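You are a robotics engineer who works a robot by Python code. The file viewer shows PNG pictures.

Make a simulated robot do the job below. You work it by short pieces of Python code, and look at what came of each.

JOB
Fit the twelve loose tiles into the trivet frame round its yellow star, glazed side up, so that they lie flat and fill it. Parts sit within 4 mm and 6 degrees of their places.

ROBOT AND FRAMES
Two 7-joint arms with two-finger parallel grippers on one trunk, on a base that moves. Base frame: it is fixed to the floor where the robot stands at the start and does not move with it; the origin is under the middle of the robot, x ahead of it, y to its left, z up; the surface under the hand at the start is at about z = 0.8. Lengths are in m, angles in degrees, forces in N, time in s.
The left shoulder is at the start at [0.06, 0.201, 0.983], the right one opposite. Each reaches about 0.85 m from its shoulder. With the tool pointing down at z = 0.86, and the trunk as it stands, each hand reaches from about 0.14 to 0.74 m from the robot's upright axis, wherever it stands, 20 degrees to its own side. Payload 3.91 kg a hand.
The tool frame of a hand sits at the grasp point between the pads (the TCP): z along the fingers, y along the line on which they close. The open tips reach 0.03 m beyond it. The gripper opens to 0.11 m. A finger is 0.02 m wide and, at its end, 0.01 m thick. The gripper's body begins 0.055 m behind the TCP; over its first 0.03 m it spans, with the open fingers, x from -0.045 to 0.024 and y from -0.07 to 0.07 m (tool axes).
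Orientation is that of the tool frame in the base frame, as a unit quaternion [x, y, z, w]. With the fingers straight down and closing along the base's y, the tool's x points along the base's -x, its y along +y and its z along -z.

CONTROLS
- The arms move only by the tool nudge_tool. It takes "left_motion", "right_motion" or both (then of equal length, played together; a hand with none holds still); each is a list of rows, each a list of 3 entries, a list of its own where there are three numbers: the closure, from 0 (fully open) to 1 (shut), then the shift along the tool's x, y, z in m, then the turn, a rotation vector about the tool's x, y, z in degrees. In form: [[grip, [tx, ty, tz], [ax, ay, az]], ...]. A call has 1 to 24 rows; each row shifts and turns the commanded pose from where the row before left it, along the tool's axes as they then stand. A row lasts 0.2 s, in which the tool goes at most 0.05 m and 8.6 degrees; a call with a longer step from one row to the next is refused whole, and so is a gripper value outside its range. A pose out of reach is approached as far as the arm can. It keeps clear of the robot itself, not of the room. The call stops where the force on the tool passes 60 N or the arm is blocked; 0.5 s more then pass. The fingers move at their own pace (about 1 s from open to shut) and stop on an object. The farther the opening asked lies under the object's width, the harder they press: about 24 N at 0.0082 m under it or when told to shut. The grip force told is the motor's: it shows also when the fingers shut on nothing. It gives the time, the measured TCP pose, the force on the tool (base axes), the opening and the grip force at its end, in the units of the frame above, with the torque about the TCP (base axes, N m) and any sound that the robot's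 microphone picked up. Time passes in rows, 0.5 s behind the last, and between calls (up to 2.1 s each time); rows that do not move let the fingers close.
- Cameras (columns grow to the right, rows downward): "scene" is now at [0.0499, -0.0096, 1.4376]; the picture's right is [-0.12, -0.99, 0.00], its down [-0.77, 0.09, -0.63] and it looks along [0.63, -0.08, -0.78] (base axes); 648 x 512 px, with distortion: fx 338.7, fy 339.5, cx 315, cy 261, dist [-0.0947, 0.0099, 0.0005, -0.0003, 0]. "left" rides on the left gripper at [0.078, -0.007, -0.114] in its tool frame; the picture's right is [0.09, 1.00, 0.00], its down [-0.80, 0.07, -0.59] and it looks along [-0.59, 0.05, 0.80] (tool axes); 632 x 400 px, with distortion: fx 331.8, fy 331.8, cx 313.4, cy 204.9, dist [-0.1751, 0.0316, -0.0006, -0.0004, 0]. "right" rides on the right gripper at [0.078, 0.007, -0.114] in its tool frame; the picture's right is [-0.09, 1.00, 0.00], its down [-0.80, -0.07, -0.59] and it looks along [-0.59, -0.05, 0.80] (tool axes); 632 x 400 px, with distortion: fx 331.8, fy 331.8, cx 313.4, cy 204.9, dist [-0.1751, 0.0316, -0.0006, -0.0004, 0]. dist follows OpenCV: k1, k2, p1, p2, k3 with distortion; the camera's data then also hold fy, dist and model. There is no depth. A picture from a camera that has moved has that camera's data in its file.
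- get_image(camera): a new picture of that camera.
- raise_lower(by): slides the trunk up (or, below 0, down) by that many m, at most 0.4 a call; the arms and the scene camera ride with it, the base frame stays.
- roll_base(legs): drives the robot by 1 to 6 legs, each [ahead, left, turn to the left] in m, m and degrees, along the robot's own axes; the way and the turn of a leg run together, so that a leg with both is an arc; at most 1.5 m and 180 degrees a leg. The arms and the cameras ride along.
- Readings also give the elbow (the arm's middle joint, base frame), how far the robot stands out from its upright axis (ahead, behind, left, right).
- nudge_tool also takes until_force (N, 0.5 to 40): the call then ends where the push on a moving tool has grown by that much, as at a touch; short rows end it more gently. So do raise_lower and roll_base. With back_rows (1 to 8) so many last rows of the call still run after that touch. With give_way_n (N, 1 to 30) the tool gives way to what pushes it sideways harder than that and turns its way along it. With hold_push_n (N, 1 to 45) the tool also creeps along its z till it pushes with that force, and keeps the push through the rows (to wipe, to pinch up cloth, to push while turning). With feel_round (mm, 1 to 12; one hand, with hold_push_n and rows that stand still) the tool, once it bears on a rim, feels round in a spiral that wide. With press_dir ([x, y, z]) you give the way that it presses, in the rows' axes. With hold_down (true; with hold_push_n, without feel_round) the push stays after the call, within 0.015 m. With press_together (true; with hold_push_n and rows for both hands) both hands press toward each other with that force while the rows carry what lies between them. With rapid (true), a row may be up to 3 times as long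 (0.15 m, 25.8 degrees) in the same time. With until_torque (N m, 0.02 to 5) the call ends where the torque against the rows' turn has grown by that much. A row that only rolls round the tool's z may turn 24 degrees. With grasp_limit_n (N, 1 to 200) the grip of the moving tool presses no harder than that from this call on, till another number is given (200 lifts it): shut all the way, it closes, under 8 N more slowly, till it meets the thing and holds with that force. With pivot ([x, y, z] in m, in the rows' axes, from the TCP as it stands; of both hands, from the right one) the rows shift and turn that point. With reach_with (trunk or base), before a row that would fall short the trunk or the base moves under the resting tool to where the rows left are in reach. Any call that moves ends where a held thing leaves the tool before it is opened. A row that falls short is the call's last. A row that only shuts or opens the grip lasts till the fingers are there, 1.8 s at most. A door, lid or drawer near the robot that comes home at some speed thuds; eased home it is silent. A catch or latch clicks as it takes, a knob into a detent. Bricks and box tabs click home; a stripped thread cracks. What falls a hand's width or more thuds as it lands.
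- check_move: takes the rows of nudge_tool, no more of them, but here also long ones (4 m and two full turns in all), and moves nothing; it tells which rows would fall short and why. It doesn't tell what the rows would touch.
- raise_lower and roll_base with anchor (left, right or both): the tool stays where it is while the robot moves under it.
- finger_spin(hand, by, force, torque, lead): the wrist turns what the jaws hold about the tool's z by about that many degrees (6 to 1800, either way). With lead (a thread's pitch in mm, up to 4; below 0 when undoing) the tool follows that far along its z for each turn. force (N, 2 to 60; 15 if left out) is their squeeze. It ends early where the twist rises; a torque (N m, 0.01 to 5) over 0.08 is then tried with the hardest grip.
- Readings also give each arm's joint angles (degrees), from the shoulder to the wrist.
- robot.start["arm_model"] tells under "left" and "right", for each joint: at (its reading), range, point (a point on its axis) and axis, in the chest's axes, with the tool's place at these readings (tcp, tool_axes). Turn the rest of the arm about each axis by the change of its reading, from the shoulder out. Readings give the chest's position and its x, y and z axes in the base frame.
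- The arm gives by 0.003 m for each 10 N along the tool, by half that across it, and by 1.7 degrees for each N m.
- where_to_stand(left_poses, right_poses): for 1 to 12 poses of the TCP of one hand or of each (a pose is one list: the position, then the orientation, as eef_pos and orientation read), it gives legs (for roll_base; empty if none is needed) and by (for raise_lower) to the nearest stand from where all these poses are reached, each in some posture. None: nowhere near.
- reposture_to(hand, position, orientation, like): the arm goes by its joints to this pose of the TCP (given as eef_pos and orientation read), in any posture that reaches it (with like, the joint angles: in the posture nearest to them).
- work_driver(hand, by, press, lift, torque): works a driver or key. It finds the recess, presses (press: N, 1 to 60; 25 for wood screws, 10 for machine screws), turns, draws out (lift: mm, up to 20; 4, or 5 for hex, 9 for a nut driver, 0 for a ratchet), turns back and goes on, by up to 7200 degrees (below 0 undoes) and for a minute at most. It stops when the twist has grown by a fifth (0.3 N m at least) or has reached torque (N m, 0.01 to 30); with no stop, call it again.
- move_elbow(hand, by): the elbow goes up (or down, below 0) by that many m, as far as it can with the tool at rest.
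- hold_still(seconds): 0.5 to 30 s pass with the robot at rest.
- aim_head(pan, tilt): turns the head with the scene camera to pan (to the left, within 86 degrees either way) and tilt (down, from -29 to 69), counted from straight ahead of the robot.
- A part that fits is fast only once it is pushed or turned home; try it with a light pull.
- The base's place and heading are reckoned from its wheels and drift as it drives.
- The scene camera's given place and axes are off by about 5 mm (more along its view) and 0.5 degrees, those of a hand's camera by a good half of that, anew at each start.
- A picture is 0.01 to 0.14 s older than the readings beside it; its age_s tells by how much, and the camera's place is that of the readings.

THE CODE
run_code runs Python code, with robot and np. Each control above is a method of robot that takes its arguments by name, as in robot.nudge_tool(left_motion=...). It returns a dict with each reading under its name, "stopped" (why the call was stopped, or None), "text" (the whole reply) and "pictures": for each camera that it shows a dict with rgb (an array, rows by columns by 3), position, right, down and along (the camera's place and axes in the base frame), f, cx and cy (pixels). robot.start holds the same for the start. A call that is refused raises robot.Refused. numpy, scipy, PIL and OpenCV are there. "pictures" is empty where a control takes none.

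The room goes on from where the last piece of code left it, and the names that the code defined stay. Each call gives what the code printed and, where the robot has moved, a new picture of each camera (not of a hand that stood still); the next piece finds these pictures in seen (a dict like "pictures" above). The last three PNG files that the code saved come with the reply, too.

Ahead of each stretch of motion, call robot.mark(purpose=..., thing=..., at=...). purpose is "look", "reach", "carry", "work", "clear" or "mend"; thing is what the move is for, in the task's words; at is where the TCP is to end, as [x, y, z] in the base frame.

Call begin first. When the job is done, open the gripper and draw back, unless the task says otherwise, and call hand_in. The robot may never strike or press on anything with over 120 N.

Request:
begin()

```text
The code runs in /workdir/runs/start0.
time: 0.0
left_eef_pos: [0.4142, 0.1644, 1.1189]
left_orientation: [0.0, 1.0, 0.0, 0.001]
left_wrist_force: [0.4, -1.0, 0.6]
left_ft_torque: [0.03, 0.01, -0.01]
left_opening: 0.1098
left_grasp_force: 0.1
left_joint angles: [-21.7, 12.3, 1.8, 81.7, -18.8, 94.1, 23.5]
left_elbow: [0.1274, 0.2876, 1.3014]
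right_eef_pos: [0.3966, -0.2017, 1.062]
right_orientation: [0.001, 1.0, 0.0, -0.001]
right_wrist_force: [-0.1, 0.0, -0.1]
right_ft_torque: [0.01, -0.03, 0.01]
right_opening: 0.1099
right_grasp_force: 0.0
right_joint angles: [-9.3, 7.7, 7.6, 95.0, -20.3, 83.9, 20.3]
right_elbow: [0.1083, -0.3086, 1.2994]
trunk travel left (down, up): [-0.427, 0.163]
robot x, y, heading: [-0.0001, 0.0006, 0.0]
stands out: [0.463, 0.287, 0.363, 0.381]
chest position: [0.0016, -0.0001, 0.9833]
chest axes: [[1.0, 0.0, -0.0014], [0.0, 1.0, 0.0001], [0.0014, -0.0001, 1.0]]
head pan, tilt: [-7.0, 50.8]
at 0 s; pictures: scene, right, left
```

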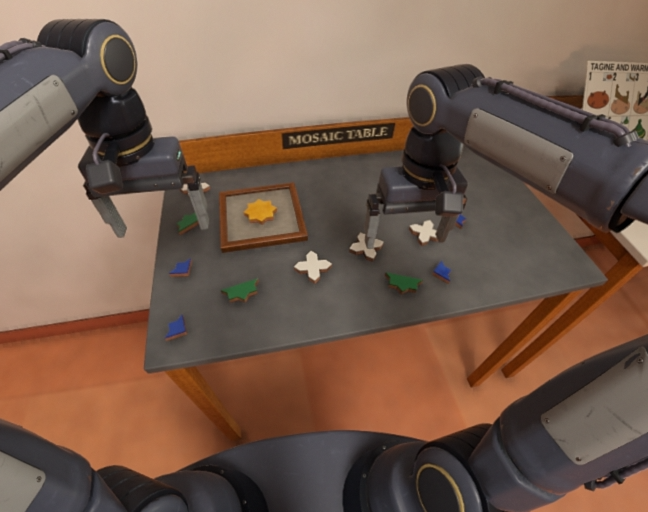

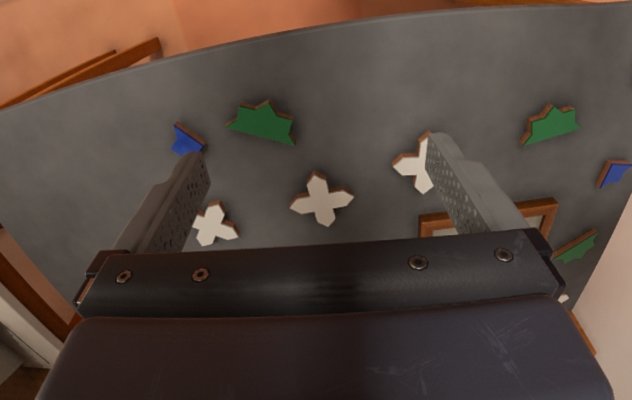

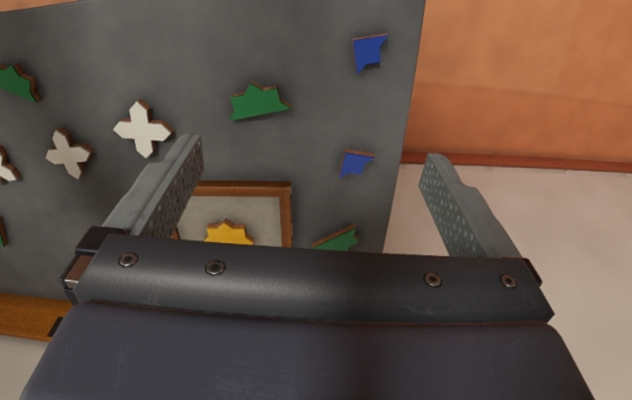

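```python
import cv2
from PIL import Image
st=robot.start
print(st.keys())
for k,v in st['pictures'].items():
    print(k,{a:(b if a!='rgb' else b.shape) for a,b in v.items()})
print(st['arm_model'])
def save(img,name,s=1,box=None):
    if box is not None:
        x0,y0,x1,y1=box; img=img[y0:y1,x0:x1]
    if s!=1: img=cv2.resize(img,None,fx=s,fy=s,interpolation=cv2.INTER_CUBIC)
    Image.fromarray(np.ascontiguousarray(img)).save(name)
save(st['pictures']['scene']['rgb'],'a.png',4,(140,140,490,380))
```

```text
dict_keys(['stopped', 'text', 'time', 'left_eef_pos', 'left_orientation', 'left_wrist_force', 'left_ft_torque', 'left_opening', 'left_grasp_force', 'left_joint angles', 'left_elbow', 'right_eef_pos', 'right_orientation', 'right_wrist_force', 'right_ft_torque', 'right_opening', 'right_grasp_force', 'right_joint angles', 'right_elbow', 'trunk travel left (down, up)', 'robot x, y, heading', 'stands out', 'chest position', 'chest axes', 'head pan, tilt', 'pictures', 'arm_model'])
scene {'position': array([ 0.0499, -0.0096,  1.4376]), 'right': array([-1.215e-01, -9.926e-01,  1.000e-04]), 'down': array([-0.7705,  0.0943, -0.6305]), 'along': array([ 0.6258, -0.0767, -0.7762]), 'f': 338.7, 'cx': 315.0, 'cy': 261.0, 'fy': 339.5, 'dist': array([-0.0947,  0.0099,  0.0005, -0.0003,  0.    ]), 'model': 'radial', 'age_s': 0.04, 'rgb': (512, 648, 3)}
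right {'position': array([ 0.3195, -0.1944,  1.1749]), 'right': array([0.0889, 0.996 , 0.0023]), 'down': array([ 0.8012, -0.0728,  0.5939]), 'along': array([ 0.5917, -0.051 , -0.8046]), 'f': 331.8, 'cx': 313.4, 'cy': 204.9, 'fy': 331.8, 'dist': array([-0.1751,  0.0316, -0.0006, -0.0004,  0.    ]), 'model': 'radial', 'age_s': 0.04, 'rgb': (400, 632, 3)}
left {'position': array([0.3365, 0.1574, 1.2321]), 'right': array([-8.720e-02,  9.962e-01, -6.000e-04]), 'down': array([0.8018, 0.0705, 0.5934]), 'along': array([ 0.5912,  0.0513, -0.8049]), 'f': 331.8, 'cx': 313.4, 'cy': 204.9, 'fy': 331.8, 'dist': array([-0.1751,  0.0316, -0.0006, -0.0004,  0.    ]), 'model': 'radial', 'age_s': 0.051, 'rgb': (400, 632, 3)}
{'left': {'at': [-21.75, 12.3, 1.82, 81.7, -18.77, 94.06, 23.54], 'range': [[-129.0, 129.0], [-84.0, 118.0], [-147.0, 147.0], [2.0, 152.0], [-164.0, 164.0], [-115.0, 115.0], [-172.0, 172.0]], 'point': [[0.0588, 0.1463, -0.1509], [0.0586, 0.2015, 0.0003], [0.0786, 0.228, 0.0961], [0.1251, 0.2897, 0.3197], [0.2163, 0.2499, 0.327], [0.4103, 0.1654, 0.3424], [0.4105, 0.1654, 0.2724]], 'axis': [[-0.0013, 0.343, 0.9394], [0.371, 0.8725, -0.3181], [-0.1966, -0.261, -0.9451], [0.3997, 0.8589, -0.3203], [-0.9143, 0.3984, -0.0726], [0.3994, 0.9168, 0.0006], [-0.0019, 0.0002, 1.0]], 'slides': [False, False, False, False, False, False, False], 'tcp': [0.4107, 0.1654, 0.1374], 'tool_axes': [[-1.0, 0.0, -0.0019], [0.0, 1.0, -0.0002], [0.0019, -0.0002, -1.0]]}, 'right': {'at': [-9.35, 7.7, 7.65, 94.96, -20.28, 83.89, 20.31], 'range': [[-129.0, 129.0], [-84.0, 118.0], [-147.0, 147.0], [2.0, 152.0], [-164.0, 164.0], [-115.0, 115.0], [-172.0, 172.0]], 'point': [[0.0588, -0.1461, -0.1509], [0.0586, -0.2013, 0.0003], [0.0719, -0.2337, 0.0955], [0.1028, -0.3092, 0.3176], [0.196, -0.2748, 0.3071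], [0.3938, -0.2015, 0.2849], [0.394, -0.2015, 0.2149]], 'axis': [[0.0013, 0.3428, -0.9394], [-0.1629, 0.9269, 0.338], [0.1308, -0.3193, 0.9386], [-0.2916, 0.8924, 0.3442], [0.9327, 0.3452, -0.1048], [-0.3472, 0.9378, -0.0005], [0.0017, 0.0001, -1.0]], 'slides': [False, False, False, False, False, False, False], 'tcp': [0.3942, -0.2015, 0.0799], 'tool_axes': [[-1.0, 0.0, -0.0017], [0.0, 1.0, 0.0001], [0.0017, 0.0001, -1.0]]}}
at 0 s; pictures: a.png
```

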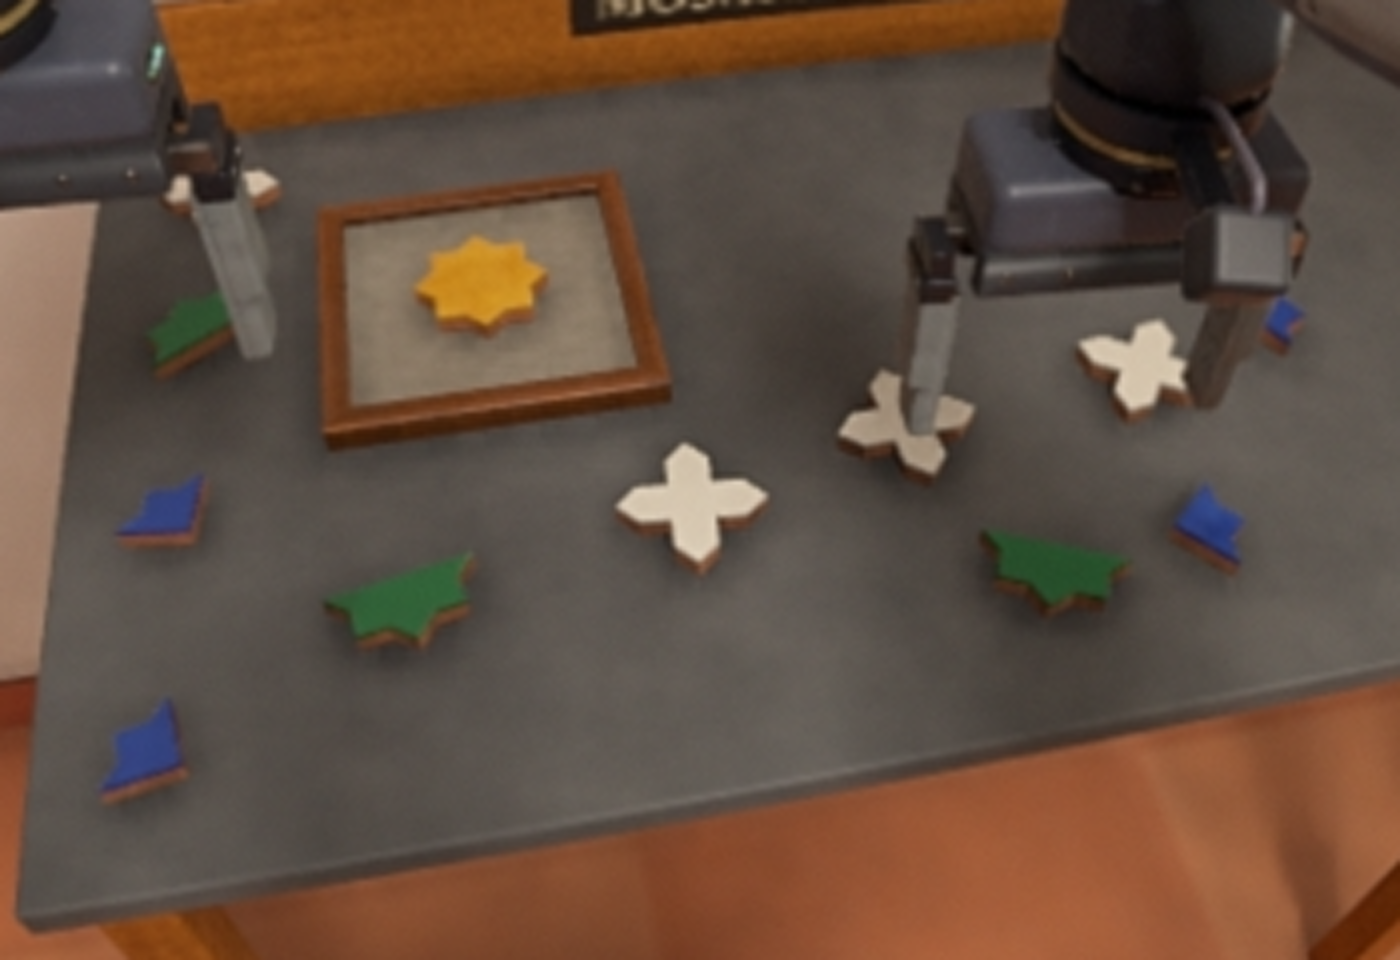

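```python
def Kd(c):
    return np.array([[c['f'],0,c['cx']],[0,c.get('fy',c['f']),c['cy']],[0,0,1.]]),np.array(c['dist'],float)
def camR(c):
    R=np.array([c['right'],c['down'],c['along']],float)
    u,_,vt=np.linalg.svd(R); return u@vt
def proj(c,P):
    P=np.asarray(P,float); sh=P.shape[:-1]
    Q=(P.reshape(-1,3)-c['position'])@camR(c).T
    x=Q[:,0]/Q[:,2]; y=Q[:,1]/Q[:,2]
    k1,k2,p1,p2,k3=c['dist']; r2=x*x+y*y
    g=1+k1*r2+k2*r2*r2+k3*r2**3
    xd=x*g+2*p1*x*y+p2*(r2+2*x*x); yd=y*g+p1*(r2+2*y*y)+2*p2*x*y
    uv=np.stack([c['f']*xd+c['cx'],c.get('fy',c['f'])*yd+c['cy']],-1)
    uv[Q[:,2]<=0.005]=-1e4
    return uv.reshape(sh+(2,))
def ray(c,uv):
    K,d=Kd(c); uv=np.asarray(uv,float).reshape(-1,1,2)
    n=cv2.undistortPointsIter(uv,K,d,None,None,(3,100,1e-10)).reshape(-1,2)
    v=np.c_[n,np.ones(len(n))]@camR(c)
    return v/np.linalg.norm(v,axis=1,keepdims=True)
def back(c,uv,z):
    v=ray(c,uv); t=(z-c['position'][2])/v[:,2]
    return c['position']+v*t[:,None]
def rect(c,xr,yr,z,res=0.001,interp=cv2.INTER_CUBIC):
    xs=np.arange(xr[1],xr[0],-res); ys=np.arange(yr[1],yr[0],-res)
    X,Y=np.meshgrid(xs,ys,indexing='ij')
    uv=proj(c,np.stack([X,Y,np.full_like(X,z)],-1)).astype(np.float32)
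    return cv2.remap(c['rgb'],uv[...,0],uv[...,1],interp)
def grid(im,xr,yr,res,step=0.05):
    im=im.copy()
    for x in np.arange(np.ceil(xr[0]/step)*step,xr[1],step):
        r=int(round((xr[1]-x)/res)); cv2.line(im,(0,r),(12,r),(0,255,255),1); cv2.putText(im,'%.2f'%x,(14,r+4),0,0.4,(0,255,255),1)
        for y in np.arange(np.ceil(yr[0]/step)*step,yr[1],step):
            cc=int(round((yr[1]-y)/res)); cv2.circle(im,(cc,r),1,(0,255,255),-1)
    for y in np.arange(np.ceil(yr[0]/step)*step,yr[1],step):
        cc=int(round((yr[1]-y)/res)); cv2.line(im,(cc,0),(cc,12),(0,255,255),1); cv2.putText(im,'%.2f'%y,(cc-15,25),0,0.4,(0,255,255),1)
    return im
P0=st['pictures']
xr=(0.25,0.8); yr=(-0.5,0.35)
for k in P0:
    save(grid(rect(P0[k],xr,yr,0.81,0.0006),xr,yr,0.0006),k+'.png')
```

```text
at 0 s; pictures: scene.png, right.png, left.png
```

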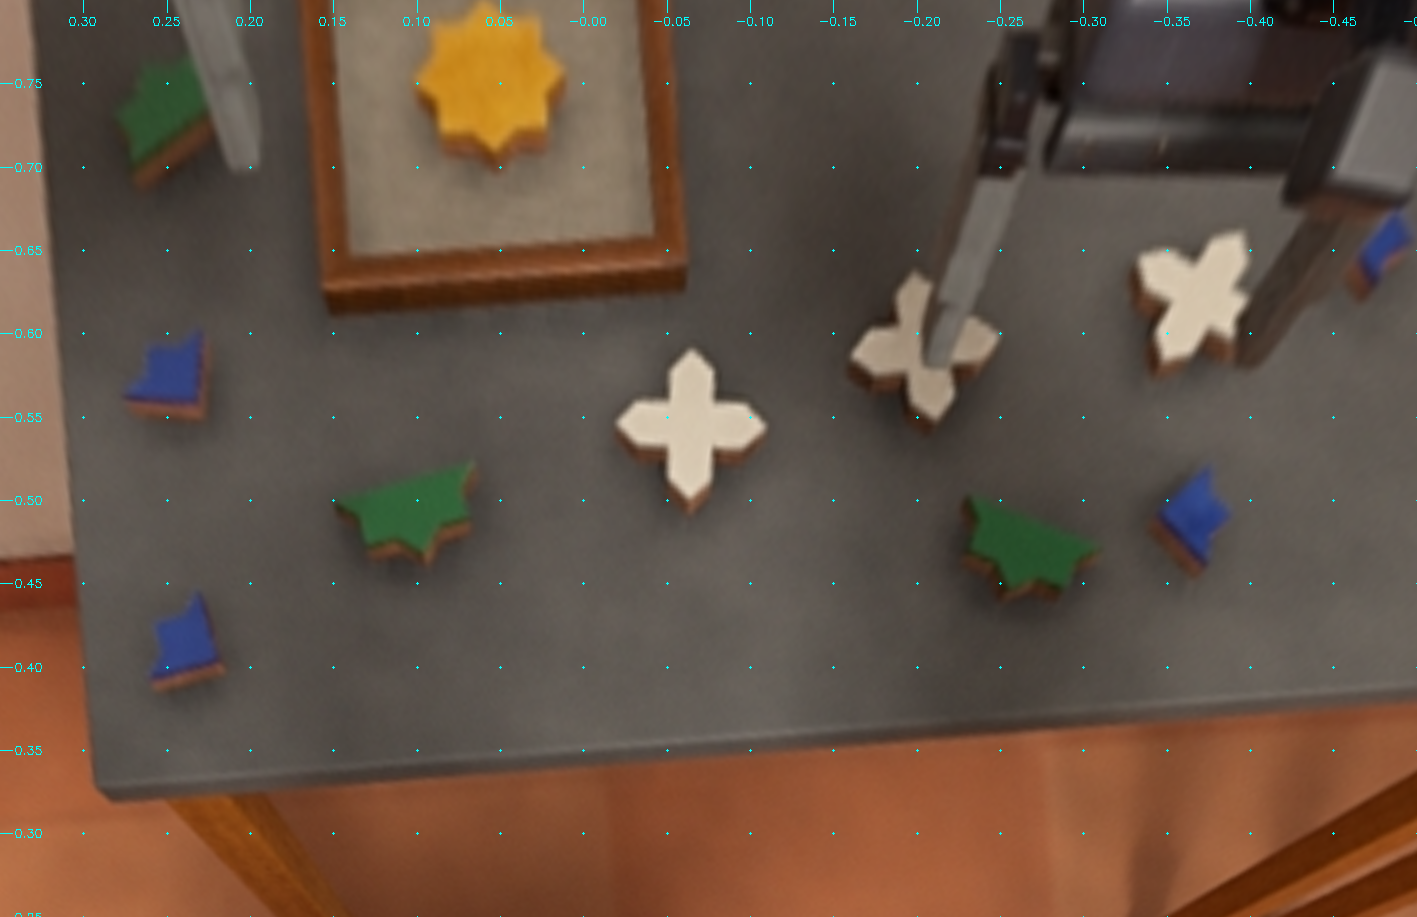

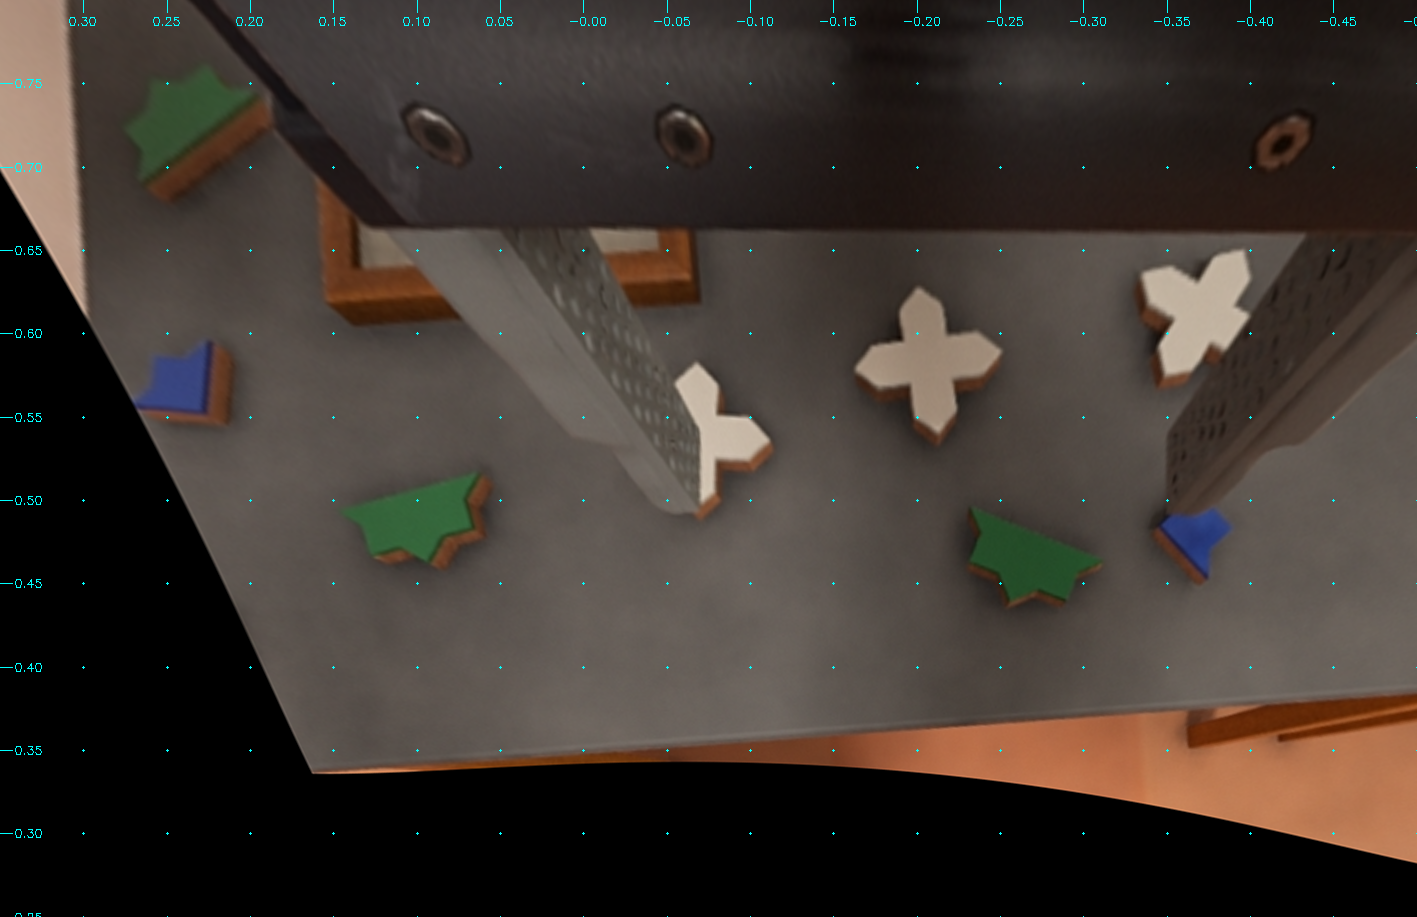

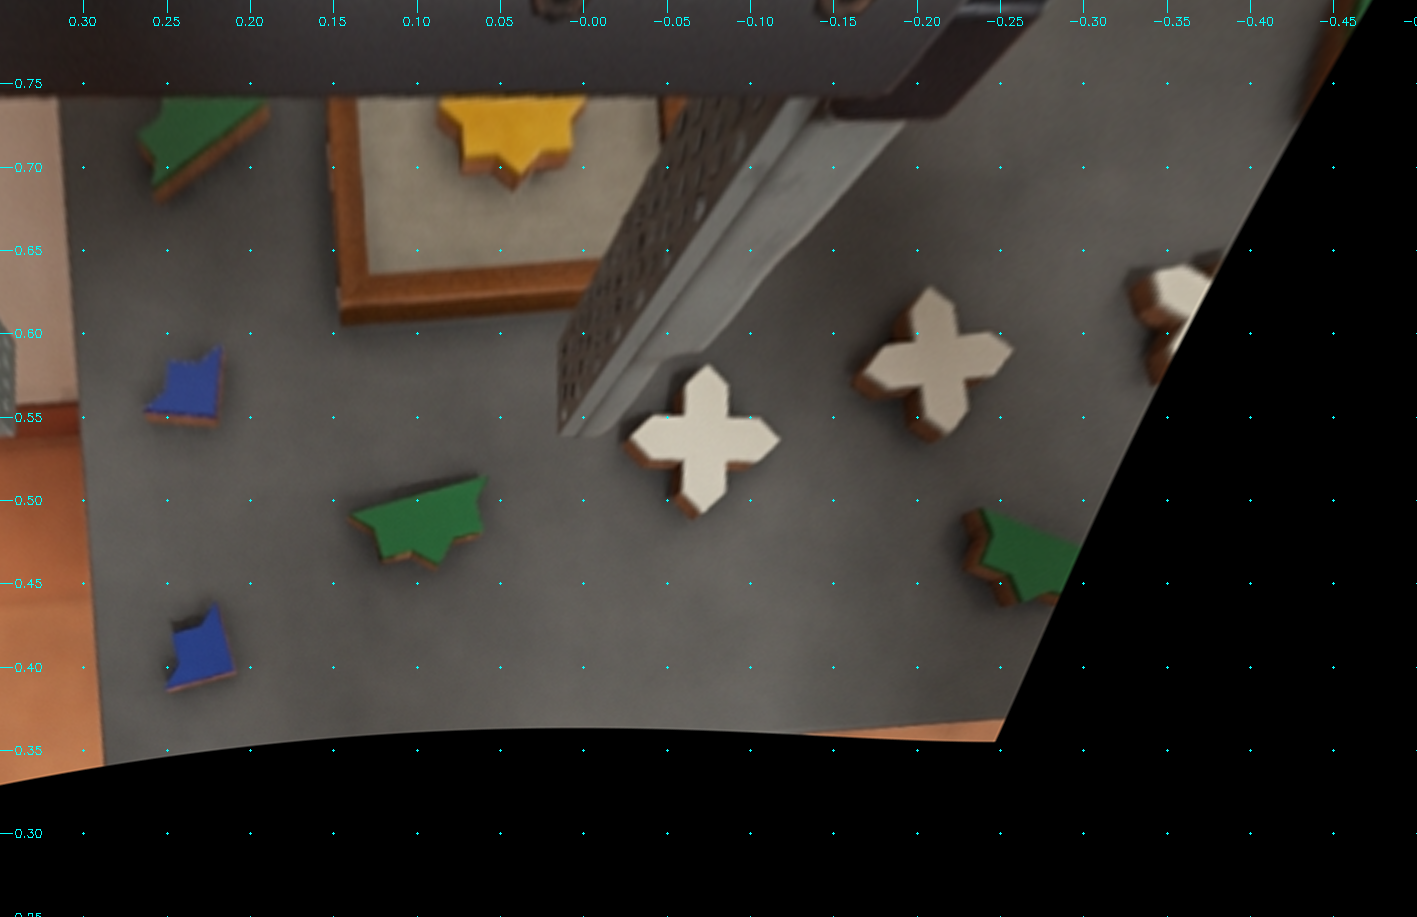

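```python
xr=(0.25,1.1); yr=(-0.8,0.4)
save(grid(rect(P0['scene'],xr,yr,0.813,0.0009),xr,yr,0.0009,0.1),'scene.png')
save(P0['left']['rgb'],'l.png',2)
save(P0['right']['rgb'],'r.png',2)
```

```text
at 0 s; pictures: scene.png, l.png, r.png
```

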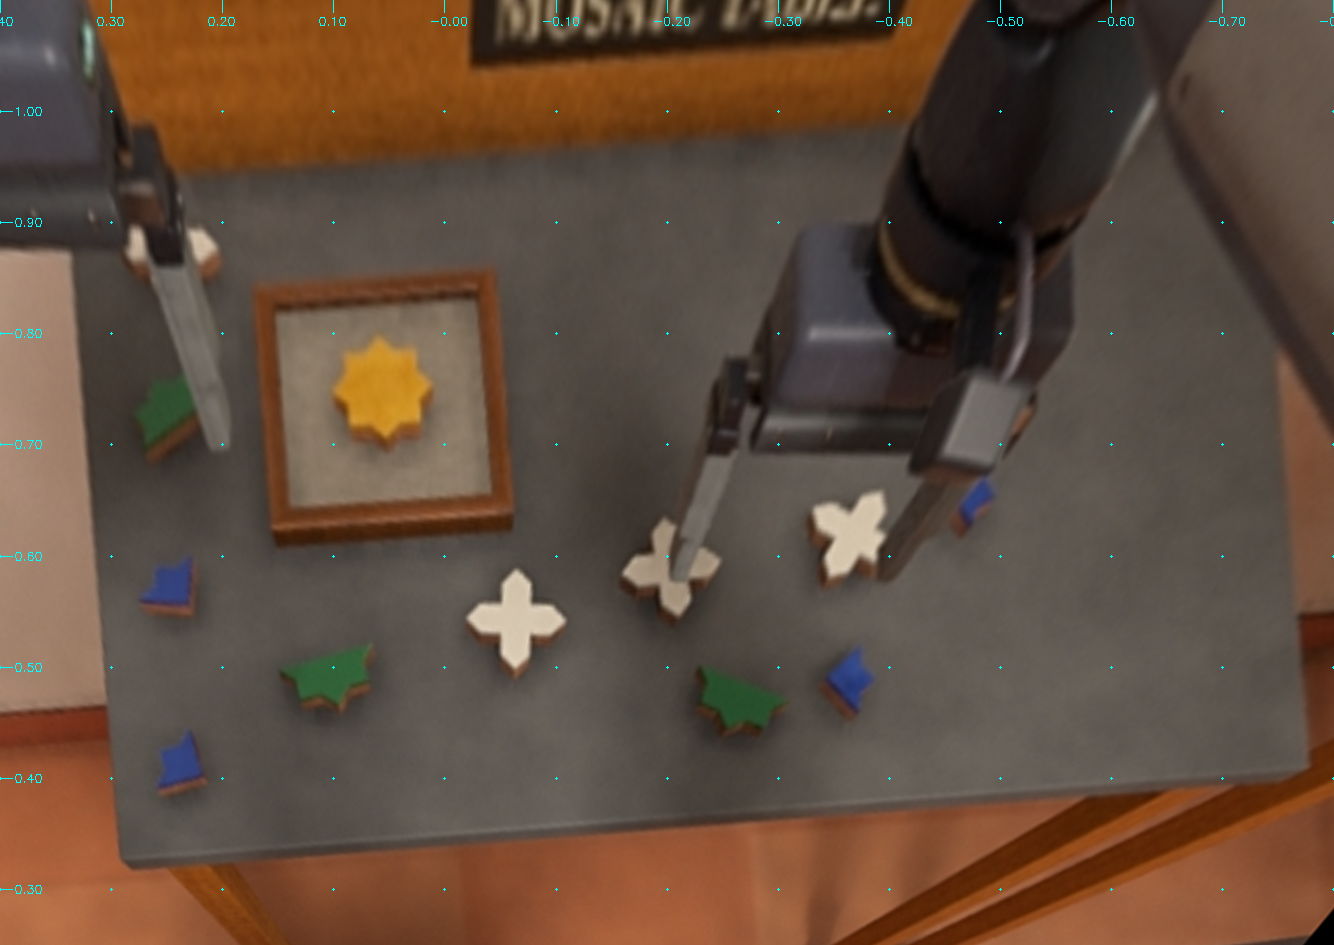

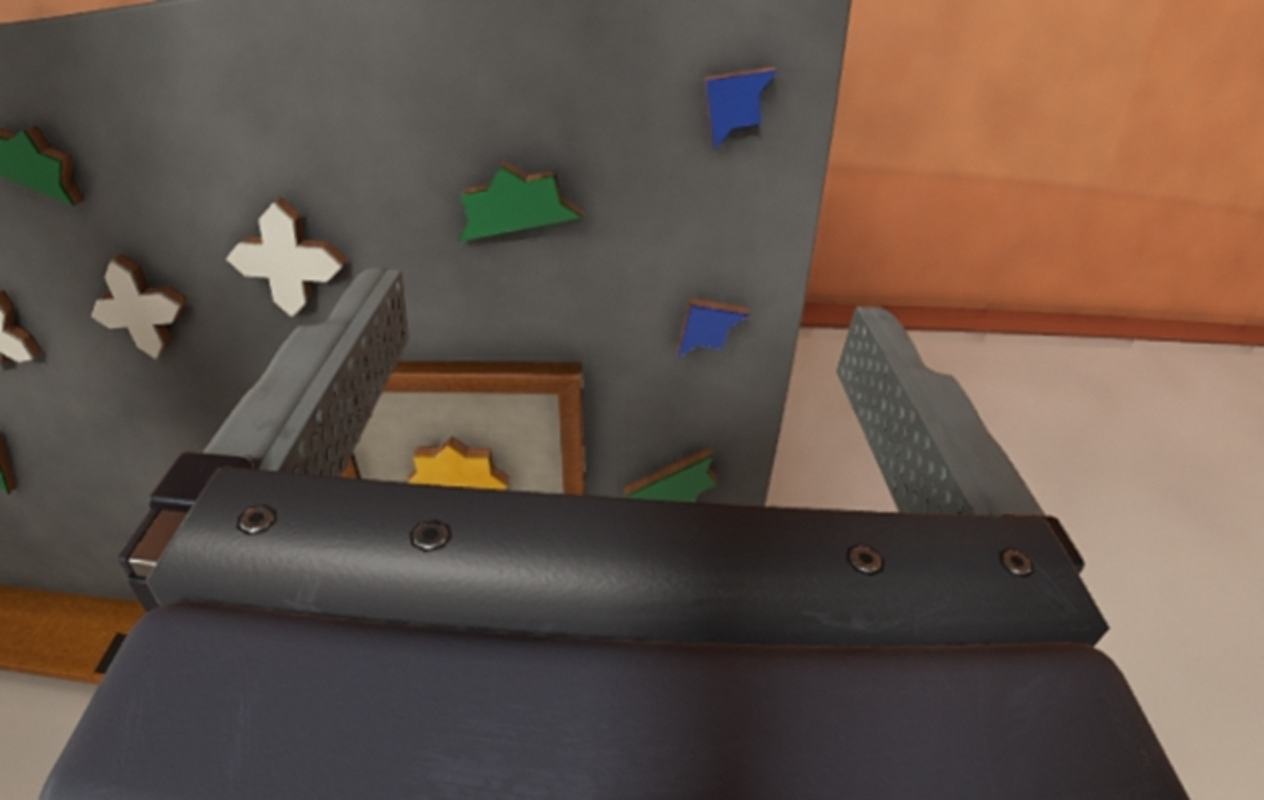

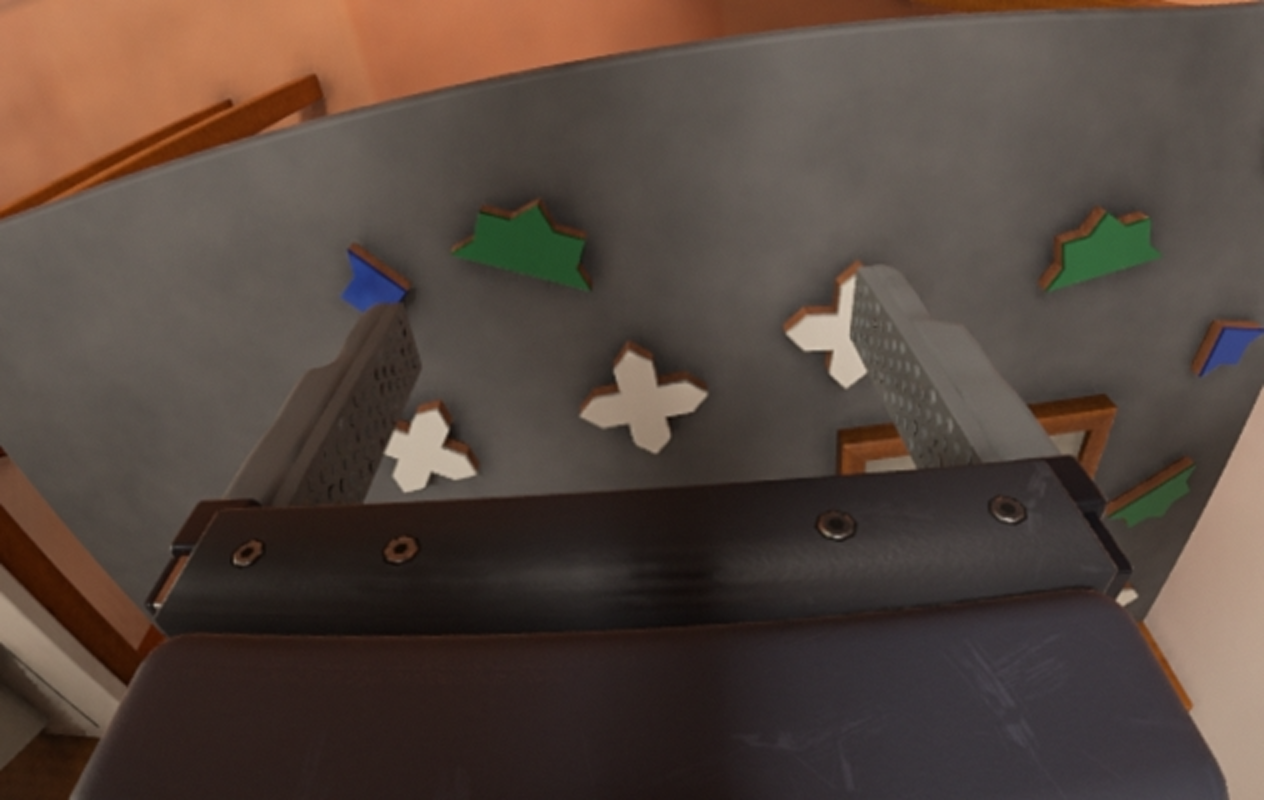

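```python
c=P0['scene']
save(c['rgb'],'a.png',3,(100,330,560,512))
print(back(c,[[238,438],[472,383],[507,374]],0.0))
for z in (0.15,0.25,0.35,0.9,1.0,1.1):
    print(z,back(c,[[200,462],[260,440],[340,431],[420,438]],z).round(3).tolist())
q=[0,1,0,0]
print(robot.where_to_stand(left_poses=[[0.87,0.24,0.84]+q,[0.41,0.235,0.84]+q,[0.81,0.12,0.84]+q,[0.82,-0.02,0.84]+q,[0.87,0.24,0.90]+q],
  right_poses=[[0.78,-0.47,0.84]+q,[0.46,-0.27,0.84]+q,[0.82,-0.02,0.84]+q,[0.69,0.09,0.84]+q,[0.82,-0.02,0.90]+q]))
```

```text
[[ 0.3592736   0.25685282  0.        ]
 [ 0.44997832 -0.74628392  0.        ]
 [ 0.46337237 -0.92216147  0.        ]]
0.15 [[0.261, 0.359, 0.15], [0.312, 0.152, 0.15], [0.309, -0.131, 0.15], [0.246, -0.407, 0.15]]
0.25 [[0.245, 0.331, 0.25], [0.292, 0.139, 0.25], [0.289, -0.121, 0.25], [0.231, -0.376, 0.25]]
0.35 [[0.228, 0.302, 0.35], [0.272, 0.127, 0.35], [0.269, -0.112, 0.35], [0.216, -0.345, 0.35]]
0.9 [[0.138, 0.144, 0.9], [0.159, 0.058, 0.9], [0.158, -0.06, 0.9], [0.132, -0.176, 0.9]]
1.0 [[0.122, 0.116, 1.0], [0.139, 0.045, 1.0], [0.138, -0.051, 1.0], [0.117, -0.145, 1.0]]
1.1 [[0.105, 0.087, 1.1], [0.119, 0.033, 1.1], [0.118, -0.041, 1.1], [0.101, -0.114, 1.1]]
{'stopped': None, 'text': 'legs: None\nby: None', 'legs': None, 'by': None, 'pictures': {}}
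at 0 s; pictures: scene, a.png
```

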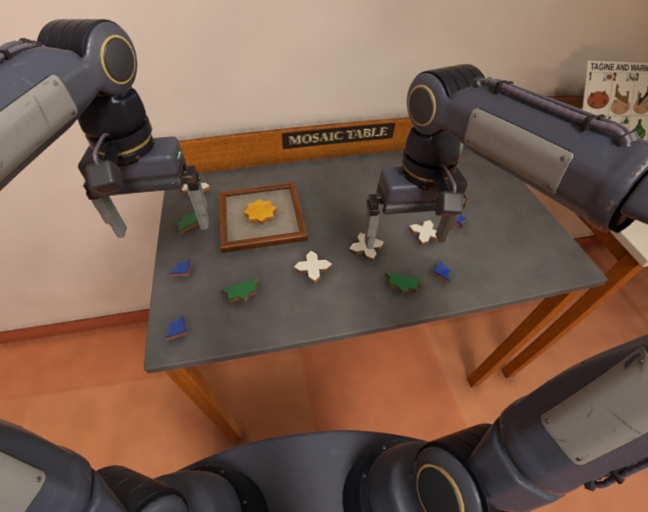

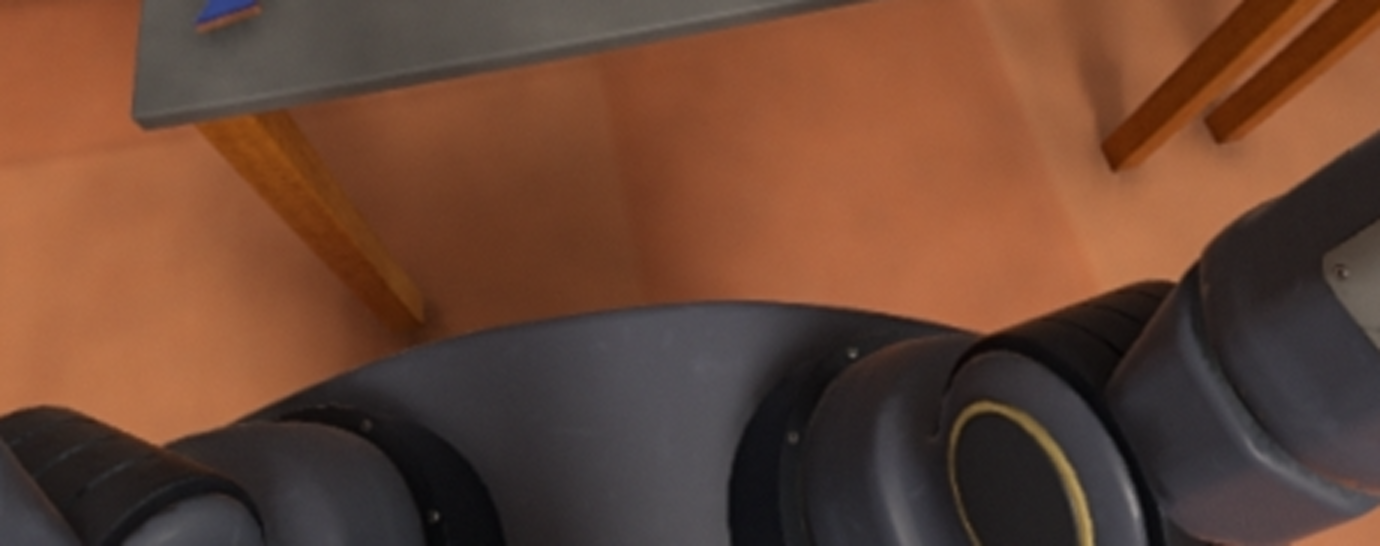

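```python
from scipy.spatial.transform import Rotation as Rot
def Rdown(yaw):  # yaw 0: tool x along -x base
    return Rot.from_euler('z',yaw,degrees=True)*Rot.from_quat([0,1,0,0])
def pose(p,yaw=0): return list(map(float,p))+Rdown(yaw).as_quat().tolist()
for nm,L,R in [('C4',[pose([0.87,0.24,0.84])],None),('Lframe',[pose([0.81,0.12,0.84]),pose([0.82,-0.02,0.84])],None),
   ('Rfr1',None,[pose([0.82,-0.02,0.84])]),('Rfr2',None,[pose([0.69,0.09,0.84])]),('G4',None,[pose([0.78,-0.47,0.84])]),
   ('Rall',None,[pose([0.78,-0.47,0.84]),pose([0.82,-0.02,0.84]),pose([0.69,0.09,0.84]),pose([0.46,-0.27,0.84])]),
   ('Lall',[pose([0.87,0.24,0.84]),pose([0.41,0.235,0.84]),pose([0.81,0.05,0.84])],None),
   ('both',[pose([0.85,0.24,0.84]),pose([0.81,0.05,0.84])],[pose([0.78,-0.47,0.84]),pose([0.80,-0.02,0.84]),pose([0.69,0.09,0.84])])]:
    kw={}
    if L: kw['left_poses']=L
    if R: kw['right_poses']=R
    print(nm,robot.where_to_stand(**kw)['text'].replace('\n',' '))
for x in (0.66,0.68,0.70,0.72,0.75):
    r=robot.check_move(left_motion=[[0,[-(x-0.4142),0.2-0.1644,1.1189-0.84],[0,0,0]]])
    print(x,r['text'])
print(r.keys())
```

```text
C4 legs: [[0.3, -0.075, 0.0]] by: 0.1
Lframe legs: [[0.3, -0.075, 0.0]] by: 0.1
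Rfr1 legs: [[0.375, -0.075, 0.0]] by: 0.1
Rfr2 legs: [[0.15, 0.0, 0.0], [0.0, 0.0, 15.0]] by: 0.1
G4 legs: [[0.225, -0.15, 0.0]] by: 0.1
Rall legs: [[0.15, 0.0, 0.0], [0.0, 0.0, 30.0]] by: 0.1
Lall legs: [[0.375, -0.225, 0.0]] by: 0.1
both legs: [[0.3, -0.075, 0.0]] by: 0.1
0.66 every row is in reach
0.68 every row is in reach
0.7 every row is in reach
0.72 left hand would fall short: row 1 (row 1: joint 4 at its end (1 is at the shoulder); short by 0.017 m and 0.0 degrees; no clear posture reaches the last pose from here; it does with the base 0.1 m ahead and 0.0 to the left; it does with the tool turned by [21.0, -21.0, 0.0] degrees about the base axes; with reach_with the robot looks for a place from which the rows are in reach)
0.75 left hand would fall short: row 1 (row 1: joint 4 at its end (1 is at the shoulder); short by 0.059 m and 0.0 degrees; no clear posture reaches the last pose from here; it does with the base 0.1 m ahead and 0.0 to the left; it does with the tool turned by [0.0, -30.0, 0.0] degrees about the base axes; with reach_with the robot looks for a place from which the rows are in reach)
dict_keys(['stopped', 'text', 'left hand would fall short', 'pictures'])
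at 0 s; pictures: scene
```

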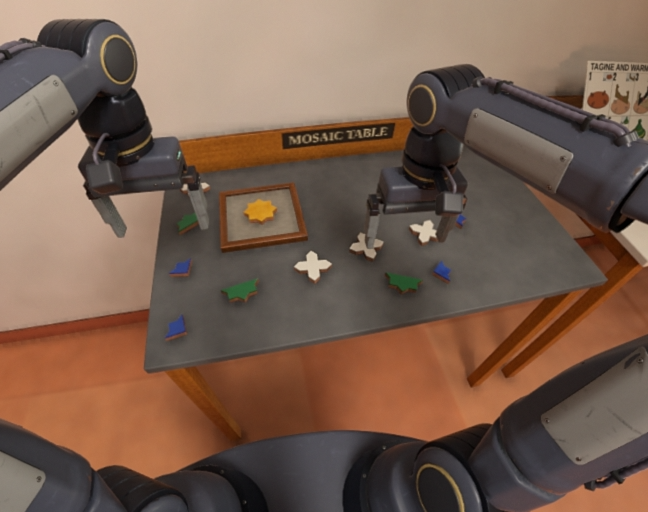

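```python
for p in ([0.72,0.2,0.84],[0.76,0.2,0.84],[0.8,0.2,0.84],[0.84,0.2,0.84],[0.87,0.9,0.84],[0.8,0.9,0.84],[0.5,1.0,0.84],[0.8,-0.1,0.84],[0.87,-0.1,0.84],[0.8,-0.1,0.95],[0.8,-0.1,0.6],[0.8,0.9,0.6]):
    print(p,robot.where_to_stand(left_poses=[pose(p)])['text'].replace('\n',' '))
AM=st['arm_model']
def fk(hand,q):
    m=AM[hand]; R=np.eye(3); t=np.zeros(3); pts=[]
    for i in range(7):
        a=np.array(m['axis'][i]); a=a/np.linalg.norm(a); p=np.array(m['point'][i])
        pts.append(R@p+t)
        Ri=Rot.from_rotvec(a*np.radians(q[i]-m['at'][i])).as_matrix()
        t=R@(p-Ri@p)+t; R=R@Ri
    return R@np.array(m['tcp'])+t, R@np.array(m['tool_axes']).T, np.array(pts)
for j4 in (2,10,20,30,40,60,120,140,152):
    q=list(AM['left']['at']); q[3]=j4; _,_,pts=fk('left',q); print(j4,np.linalg.norm(pts[5]-pts[1]).round(3))
```

```text
[0.72, 0.2, 0.84] legs: [[0.15, 0.0, 0.0]] by: 0.1
[0.76, 0.2, 0.84] legs: [[0.225, -0.075, 0.0]] by: 0.1
[0.8, 0.2, 0.84] legs: [[0.225, -0.075, 0.0]] by: 0.1
[0.84, 0.2, 0.84] legs: [[0.3, -0.075, 0.0]] by: 0.1
[0.87, 0.9, 0.84] legs: [[0.3, 0.6, 0.0]] by: 0.0
[0.8, 0.9, 0.84] legs: [[0.3, 0.6, 0.0]] by: 0.0
[0.5, 1.0, 0.84] legs: [[0.075, 0.45, 0.0]] by: 0.0
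[0.8, -0.1, 0.84] legs: [[0.3, -0.075, 0.0]] by: 0.1
[0.87, -0.1, 0.84] legs: [[0.3, -0.225, 0.0]] by: 0.1
[0.8, -0.1, 0.95] legs: [[0.3, -0.075, 0.0]] by: 0.1
[0.8, -0.1, 0.6] legs: [[0.3, -0.075, 0.0]] by: -0.2
[0.8, 0.9, 0.6] legs: [[0.3, 0.6, 0.0]] by: 0.0
2 0.65
10 0.647
20 0.64
30 0.628
40 0.611
60 0.563
120 0.326
140 0.224
152 0.159
at 0 s; pictures: scene
```

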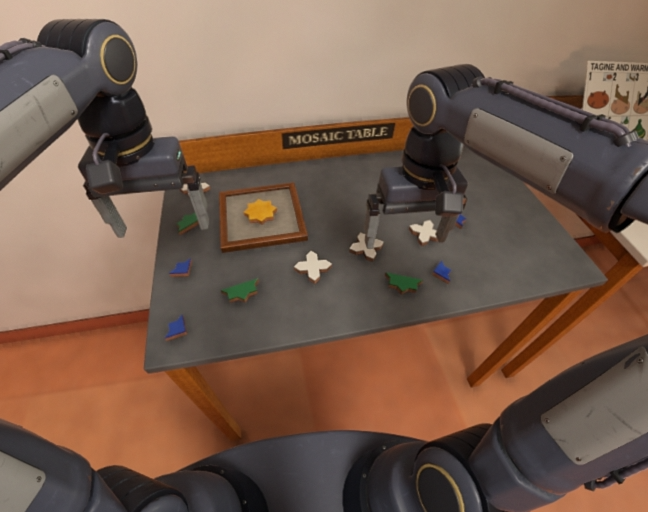

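```python
from scipy.optimize import least_squares
def shape(kind,P=0.09,ins=0.0):
    R=P/2; a=R/np.sqrt(2); b=R-a
    if kind=='C':
        base=[(a,-b),(R,0),(a,b),(b,b)]; pts=[]
        for k in range(4):
            c_,s_=np.cos(k*np.pi/2),np.sin(k*np.pi/2); pts+=[(c_*x-s_*y,s_*x+c_*y) for x,y in base]
    elif kind=='S':
        base=[(a,-b),(R,0),(a,b),(a,a)]; pts=[]
        for k in range(4):
            c_,s_=np.cos(k*np.pi/2),np.sin(k*np.pi/2); pts+=[(c_*x-s_*y,s_*x+c_*y) for x,y in base]
    elif kind=='G': # origin at middle of the flat side, tip along +x
        pts=[(0,-R),(b,-a),(a,-a),(a,-b),(R,0),(a,b),(a,a),(b,a),(0,R)]
    elif kind=='B': # origin at right-angle corner, sides along +x,+y
        pts=[(0,0),(R,0),(a,b),(a,a),(b,a),(0,R)]
    elif kind=='Q':
        pts=[(P,-P),(P,P),(-P,P),(-P,-P)]
    V=np.array(pts,float)
    if ins:
        E=np.roll(V,-1,0)-V; E/=np.linalg.norm(E,axis=1,keepdims=True); N=np.c_[E[:,1],-E[:,0]]
        Np=np.roll(N,1,0); V=V-ins*(N+Np)/(1+(N*Np).sum(1))[:,None]
    return V
def R2(th):
    t=np.radians(th); return np.array([[np.cos(t),-np.sin(t)],[np.sin(t),np.cos(t)]])
def place(V,p,z): 
    W=V@R2(p[2]).T+np.array(p[:2]); return np.c_[W,np.full(len(W),z)]
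def cmask(im,kind):
    f=im.astype(float); r,g,b=f[...,0],f[...,1],f[...,2]
    if kind=='G': return (g>r*1.25)&(g>b*1.25)
    if kind=='B': return (b>r*1.5)&(b>g*1.3)
    if kind=='S': return (r>170)&(g>115)&(b<80)
    if kind=='C': return (r>135)&(g>120)&(b>100)
def rough(c,kind,xy,z=0.813,half=0.06,P=0.09,th0=None):
    res=0.0007; xr=(xy[0]-half,xy[0]+half); yr=(xy[1]-half,xy[1]+half)
    m=cmask(rect(c,xr,yr,z,res),kind).astype(np.float32)
    m=np.pad(m,40)
    V=shape(kind,P); cen=V.mean(0); best=None
    rng=np.arange(0,{'C':90,'S':45}.get(kind,360),1.5) if th0 is None else th0+np.arange(-12,12.1,1)
    n=int(0.052/res)
    for th in rng:
        W=(V-cen)@R2(th).T
        T=np.zeros((2*n+1,2*n+1),np.uint8)
        cv2.fillPoly(T,[np.round(np.c_[n-W[:,1]/res,n-W[:,0]/res]*16).astype(np.int32)],1,shift=4)
        T=T.astype(np.float32); T=2*T-cv2.dilate(T,np.ones((9,9)))
        s=cv2.matchTemplate(m,T,cv2.TM_CCORR); _,mx,_,loc=cv2.minMaxLoc(s)
        mx/= (T>0).sum()
        if best is None or mx>best[0]:
            cc=np.array([xr[1]-(loc[1]+n-40)*res,yr[1]-(loc[0]+n-40)*res])-R2(th)@cen
            best=(mx,np.array([cc[0],cc[1],th]))
    return best
T0={'C1':(0.537,-0.07),'C2':(0.583,-0.208),'C3':(0.615,-0.367),'C4':(0.875,0.245),'G1':(0.49,0.10),'G2':(0.465,-0.27),'G3':(0.73,0.235),'B1':(0.41,0.235),'B2':(0.57,0.24),'B3':(0.485,-0.37),'B4':(0.65,-0.48),'S':(0.745,0.05)}
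np.set_printoptions(precision=4,suppress=True,linewidth=160)
for k,xy in T0.items():
    for cam in P0:
        s,p=rough(P0[cam],k[0],xy)
        if s>0.3: print(k,cam,round(s,2),p)
```

```text
C1 scene 0.96 [ 0.5431 -0.0639 88.5   ]
C1 right 0.5 [ 0.5361 -0.0681 88.5   ]
C1 left 0.96 [ 0.5354 -0.0716 88.5   ]
C2 scene 0.67 [ 0.5898 -0.204   6.    ]
C2 right 0.88 [ 0.5821 -0.2068  4.5   ]
C2 left 0.86 [ 0.5821 -0.211  10.5   ]
C3 scene 0.86 [ 0.6197 -0.3693 58.5   ]
C3 right 0.82 [ 0.6099 -0.3707 57.    ]
G1 scene 0.93 [  0.5096   0.1082 196.5   ]
G1 right 0.95 [  0.5041   0.1034 195.    ]
G1 left 0.96 [  0.5034   0.0992 195.    ]
G2 scene 0.93 [  0.4861  -0.2697 159.    ]
G2 right 0.93 [  0.4798  -0.2711 159.    ]
G2 left 0.8 [  0.4798  -0.2753 159.    ]
G3 scene 0.7 [ 0.7232  0.2368 42.    ]
G3 right 0.84 [ 0.7133  0.2274 36.    ]
G3 left 0.76 [ 0.7102  0.2242 37.5   ]
B1 scene 0.86 [ 0.4012  0.2191 12.    ]
B1 left 0.92 [ 0.3969  0.2096 13.5   ]
B2 scene 0.84 [0.5586 0.2307 0.    ]
B2 right 0.91 [  0.5503   0.2245 354.    ]
B2 left 0.87 [  0.5482   0.2217 354.    ]
B3 scene 0.91 [  0.4897  -0.3422 225.    ]
B3 right 0.7 [  0.4827  -0.3429 225.    ]
B4 scene 0.37 [ 0.6582 -0.4977 45.    ]
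S scene 0.96 [0.7518 0.0561 4.5   ]
S left 0.46 [0.7357 0.0407 0.    ]
at 0 s; pictures: none, as the robot has not moved
```

```python
def rel_row(p0,R0,p1,R1,g):
    return [float(g),R0.inv().apply(np.array(p1)-np.array(p0)).tolist(),np.degrees((R0.inv()*R1).as_rotvec()).tolist()]
def chk(hand,pts,rd=None):
    rd=rd or st
    p=np.array(rd[hand+'_eef_pos']); R=Rot.from_quat(rd[hand+'_orientation']); rows=[]
    for p1,yaw in pts:
        R1=Rdown(yaw); rows.append(rel_row(p,R,p1,R1,0.3)); p,R=np.array(p1),R1
    return robot.check_move(**{hand+'_motion':rows})['text']
h=0.12
for bx,by in [(0.19,-0.075),(0.22,-0.075)]:
  for nm,hand,xy in [('G1','left',(0.48,0.094)),('B1','left',(0.41,0.235)),('G2','right',(0.457,-0.262)),('C1','right',(0.536,-0.07)),('B3','right',(0.48,-0.37))]:
    out=[]
    for yaw in (-110,-75,-45,-20,15,45,70,105):
        t=chk(hand,[((0.36,xy[1]-by,0.92-h),yaw),((xy[0]-bx,xy[1]-by,0.90-h),yaw),((xy[0]-bx,xy[1]-by,0.835-h),yaw)])
        out.append('%d:%s'%(yaw,'ok' if t.startswith('every') else t[t.find('(')+1:t.find('(')+75]))
    print(bx,nm,*out,sep='\n   ')
```

```text
0.19
   G1
   -110:ok
   -75:ok
   -45:ok
   -20:ok
   15:ok
   45:ok
   70:ok
   105:ok
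0.19
   B1
   -110:ok
   -75:ok
   -45:ok
   -20:ok
   15:ok
   45:ok
   70:ok
   105:ok
0.19
   G2
   -110:ok
   -75:ok
   -45:ok
   -20:ok
   15:ok
   45:ok
   70:ok
   105:ok
0.19
   C1
   -110:ok
   -75:ok
   -45:ok
   -20:ok
   15:ok
   45:ok
   70:ok
   105:ok
0.19
   B3
   -110:ok
   -75:ok
   -45:ok
   -20:ok
   15:ok
   45:ok
   70:ok
   105:ok
0.22
   G1
   -110:ok
   -75:ok
   -45:ok
   -20:ok
   15:ok
   45:ok
   70:ok
   105:ok
0.22
   B1
   -110:ok
   -75:ok
   -45:ok
   -20:ok
   15:ok
   45:ok
   70:ok
   105:ok
0.22
   G2
   -110:row 2: the arm would meet the robot's body; short by 0.017 m and 0.0 degre
   -75:row 2: the arm would meet the robot's body; short by 0.018 m and 0.0 degre
   -45:row 2: the arm would meet the robot's body; short by 0.004 m and 0.0 degre
   -20:ok
   15:ok
   45:row 2: the arm would meet the robot's body; short by 0.004 m and 0.0 degre
   70:row 2: the arm would meet the robot's body; short by 0.018 m and 0.0 degre
   105:row 2: the arm would meet the robot's body; short by 0.017 m and 0.0 degre
0.22
   C1
   -110:ok
   -75:ok
   -45:ok
   -20:ok
   15:ok
   45:ok
   70:ok
   105:ok
0.22
   B3
   -110:ok
   -75:ok
   -45:ok
   -20:ok
   15:ok
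   45:ok
   70:ok
   105:ok
at 0 s; pictures: scene
```

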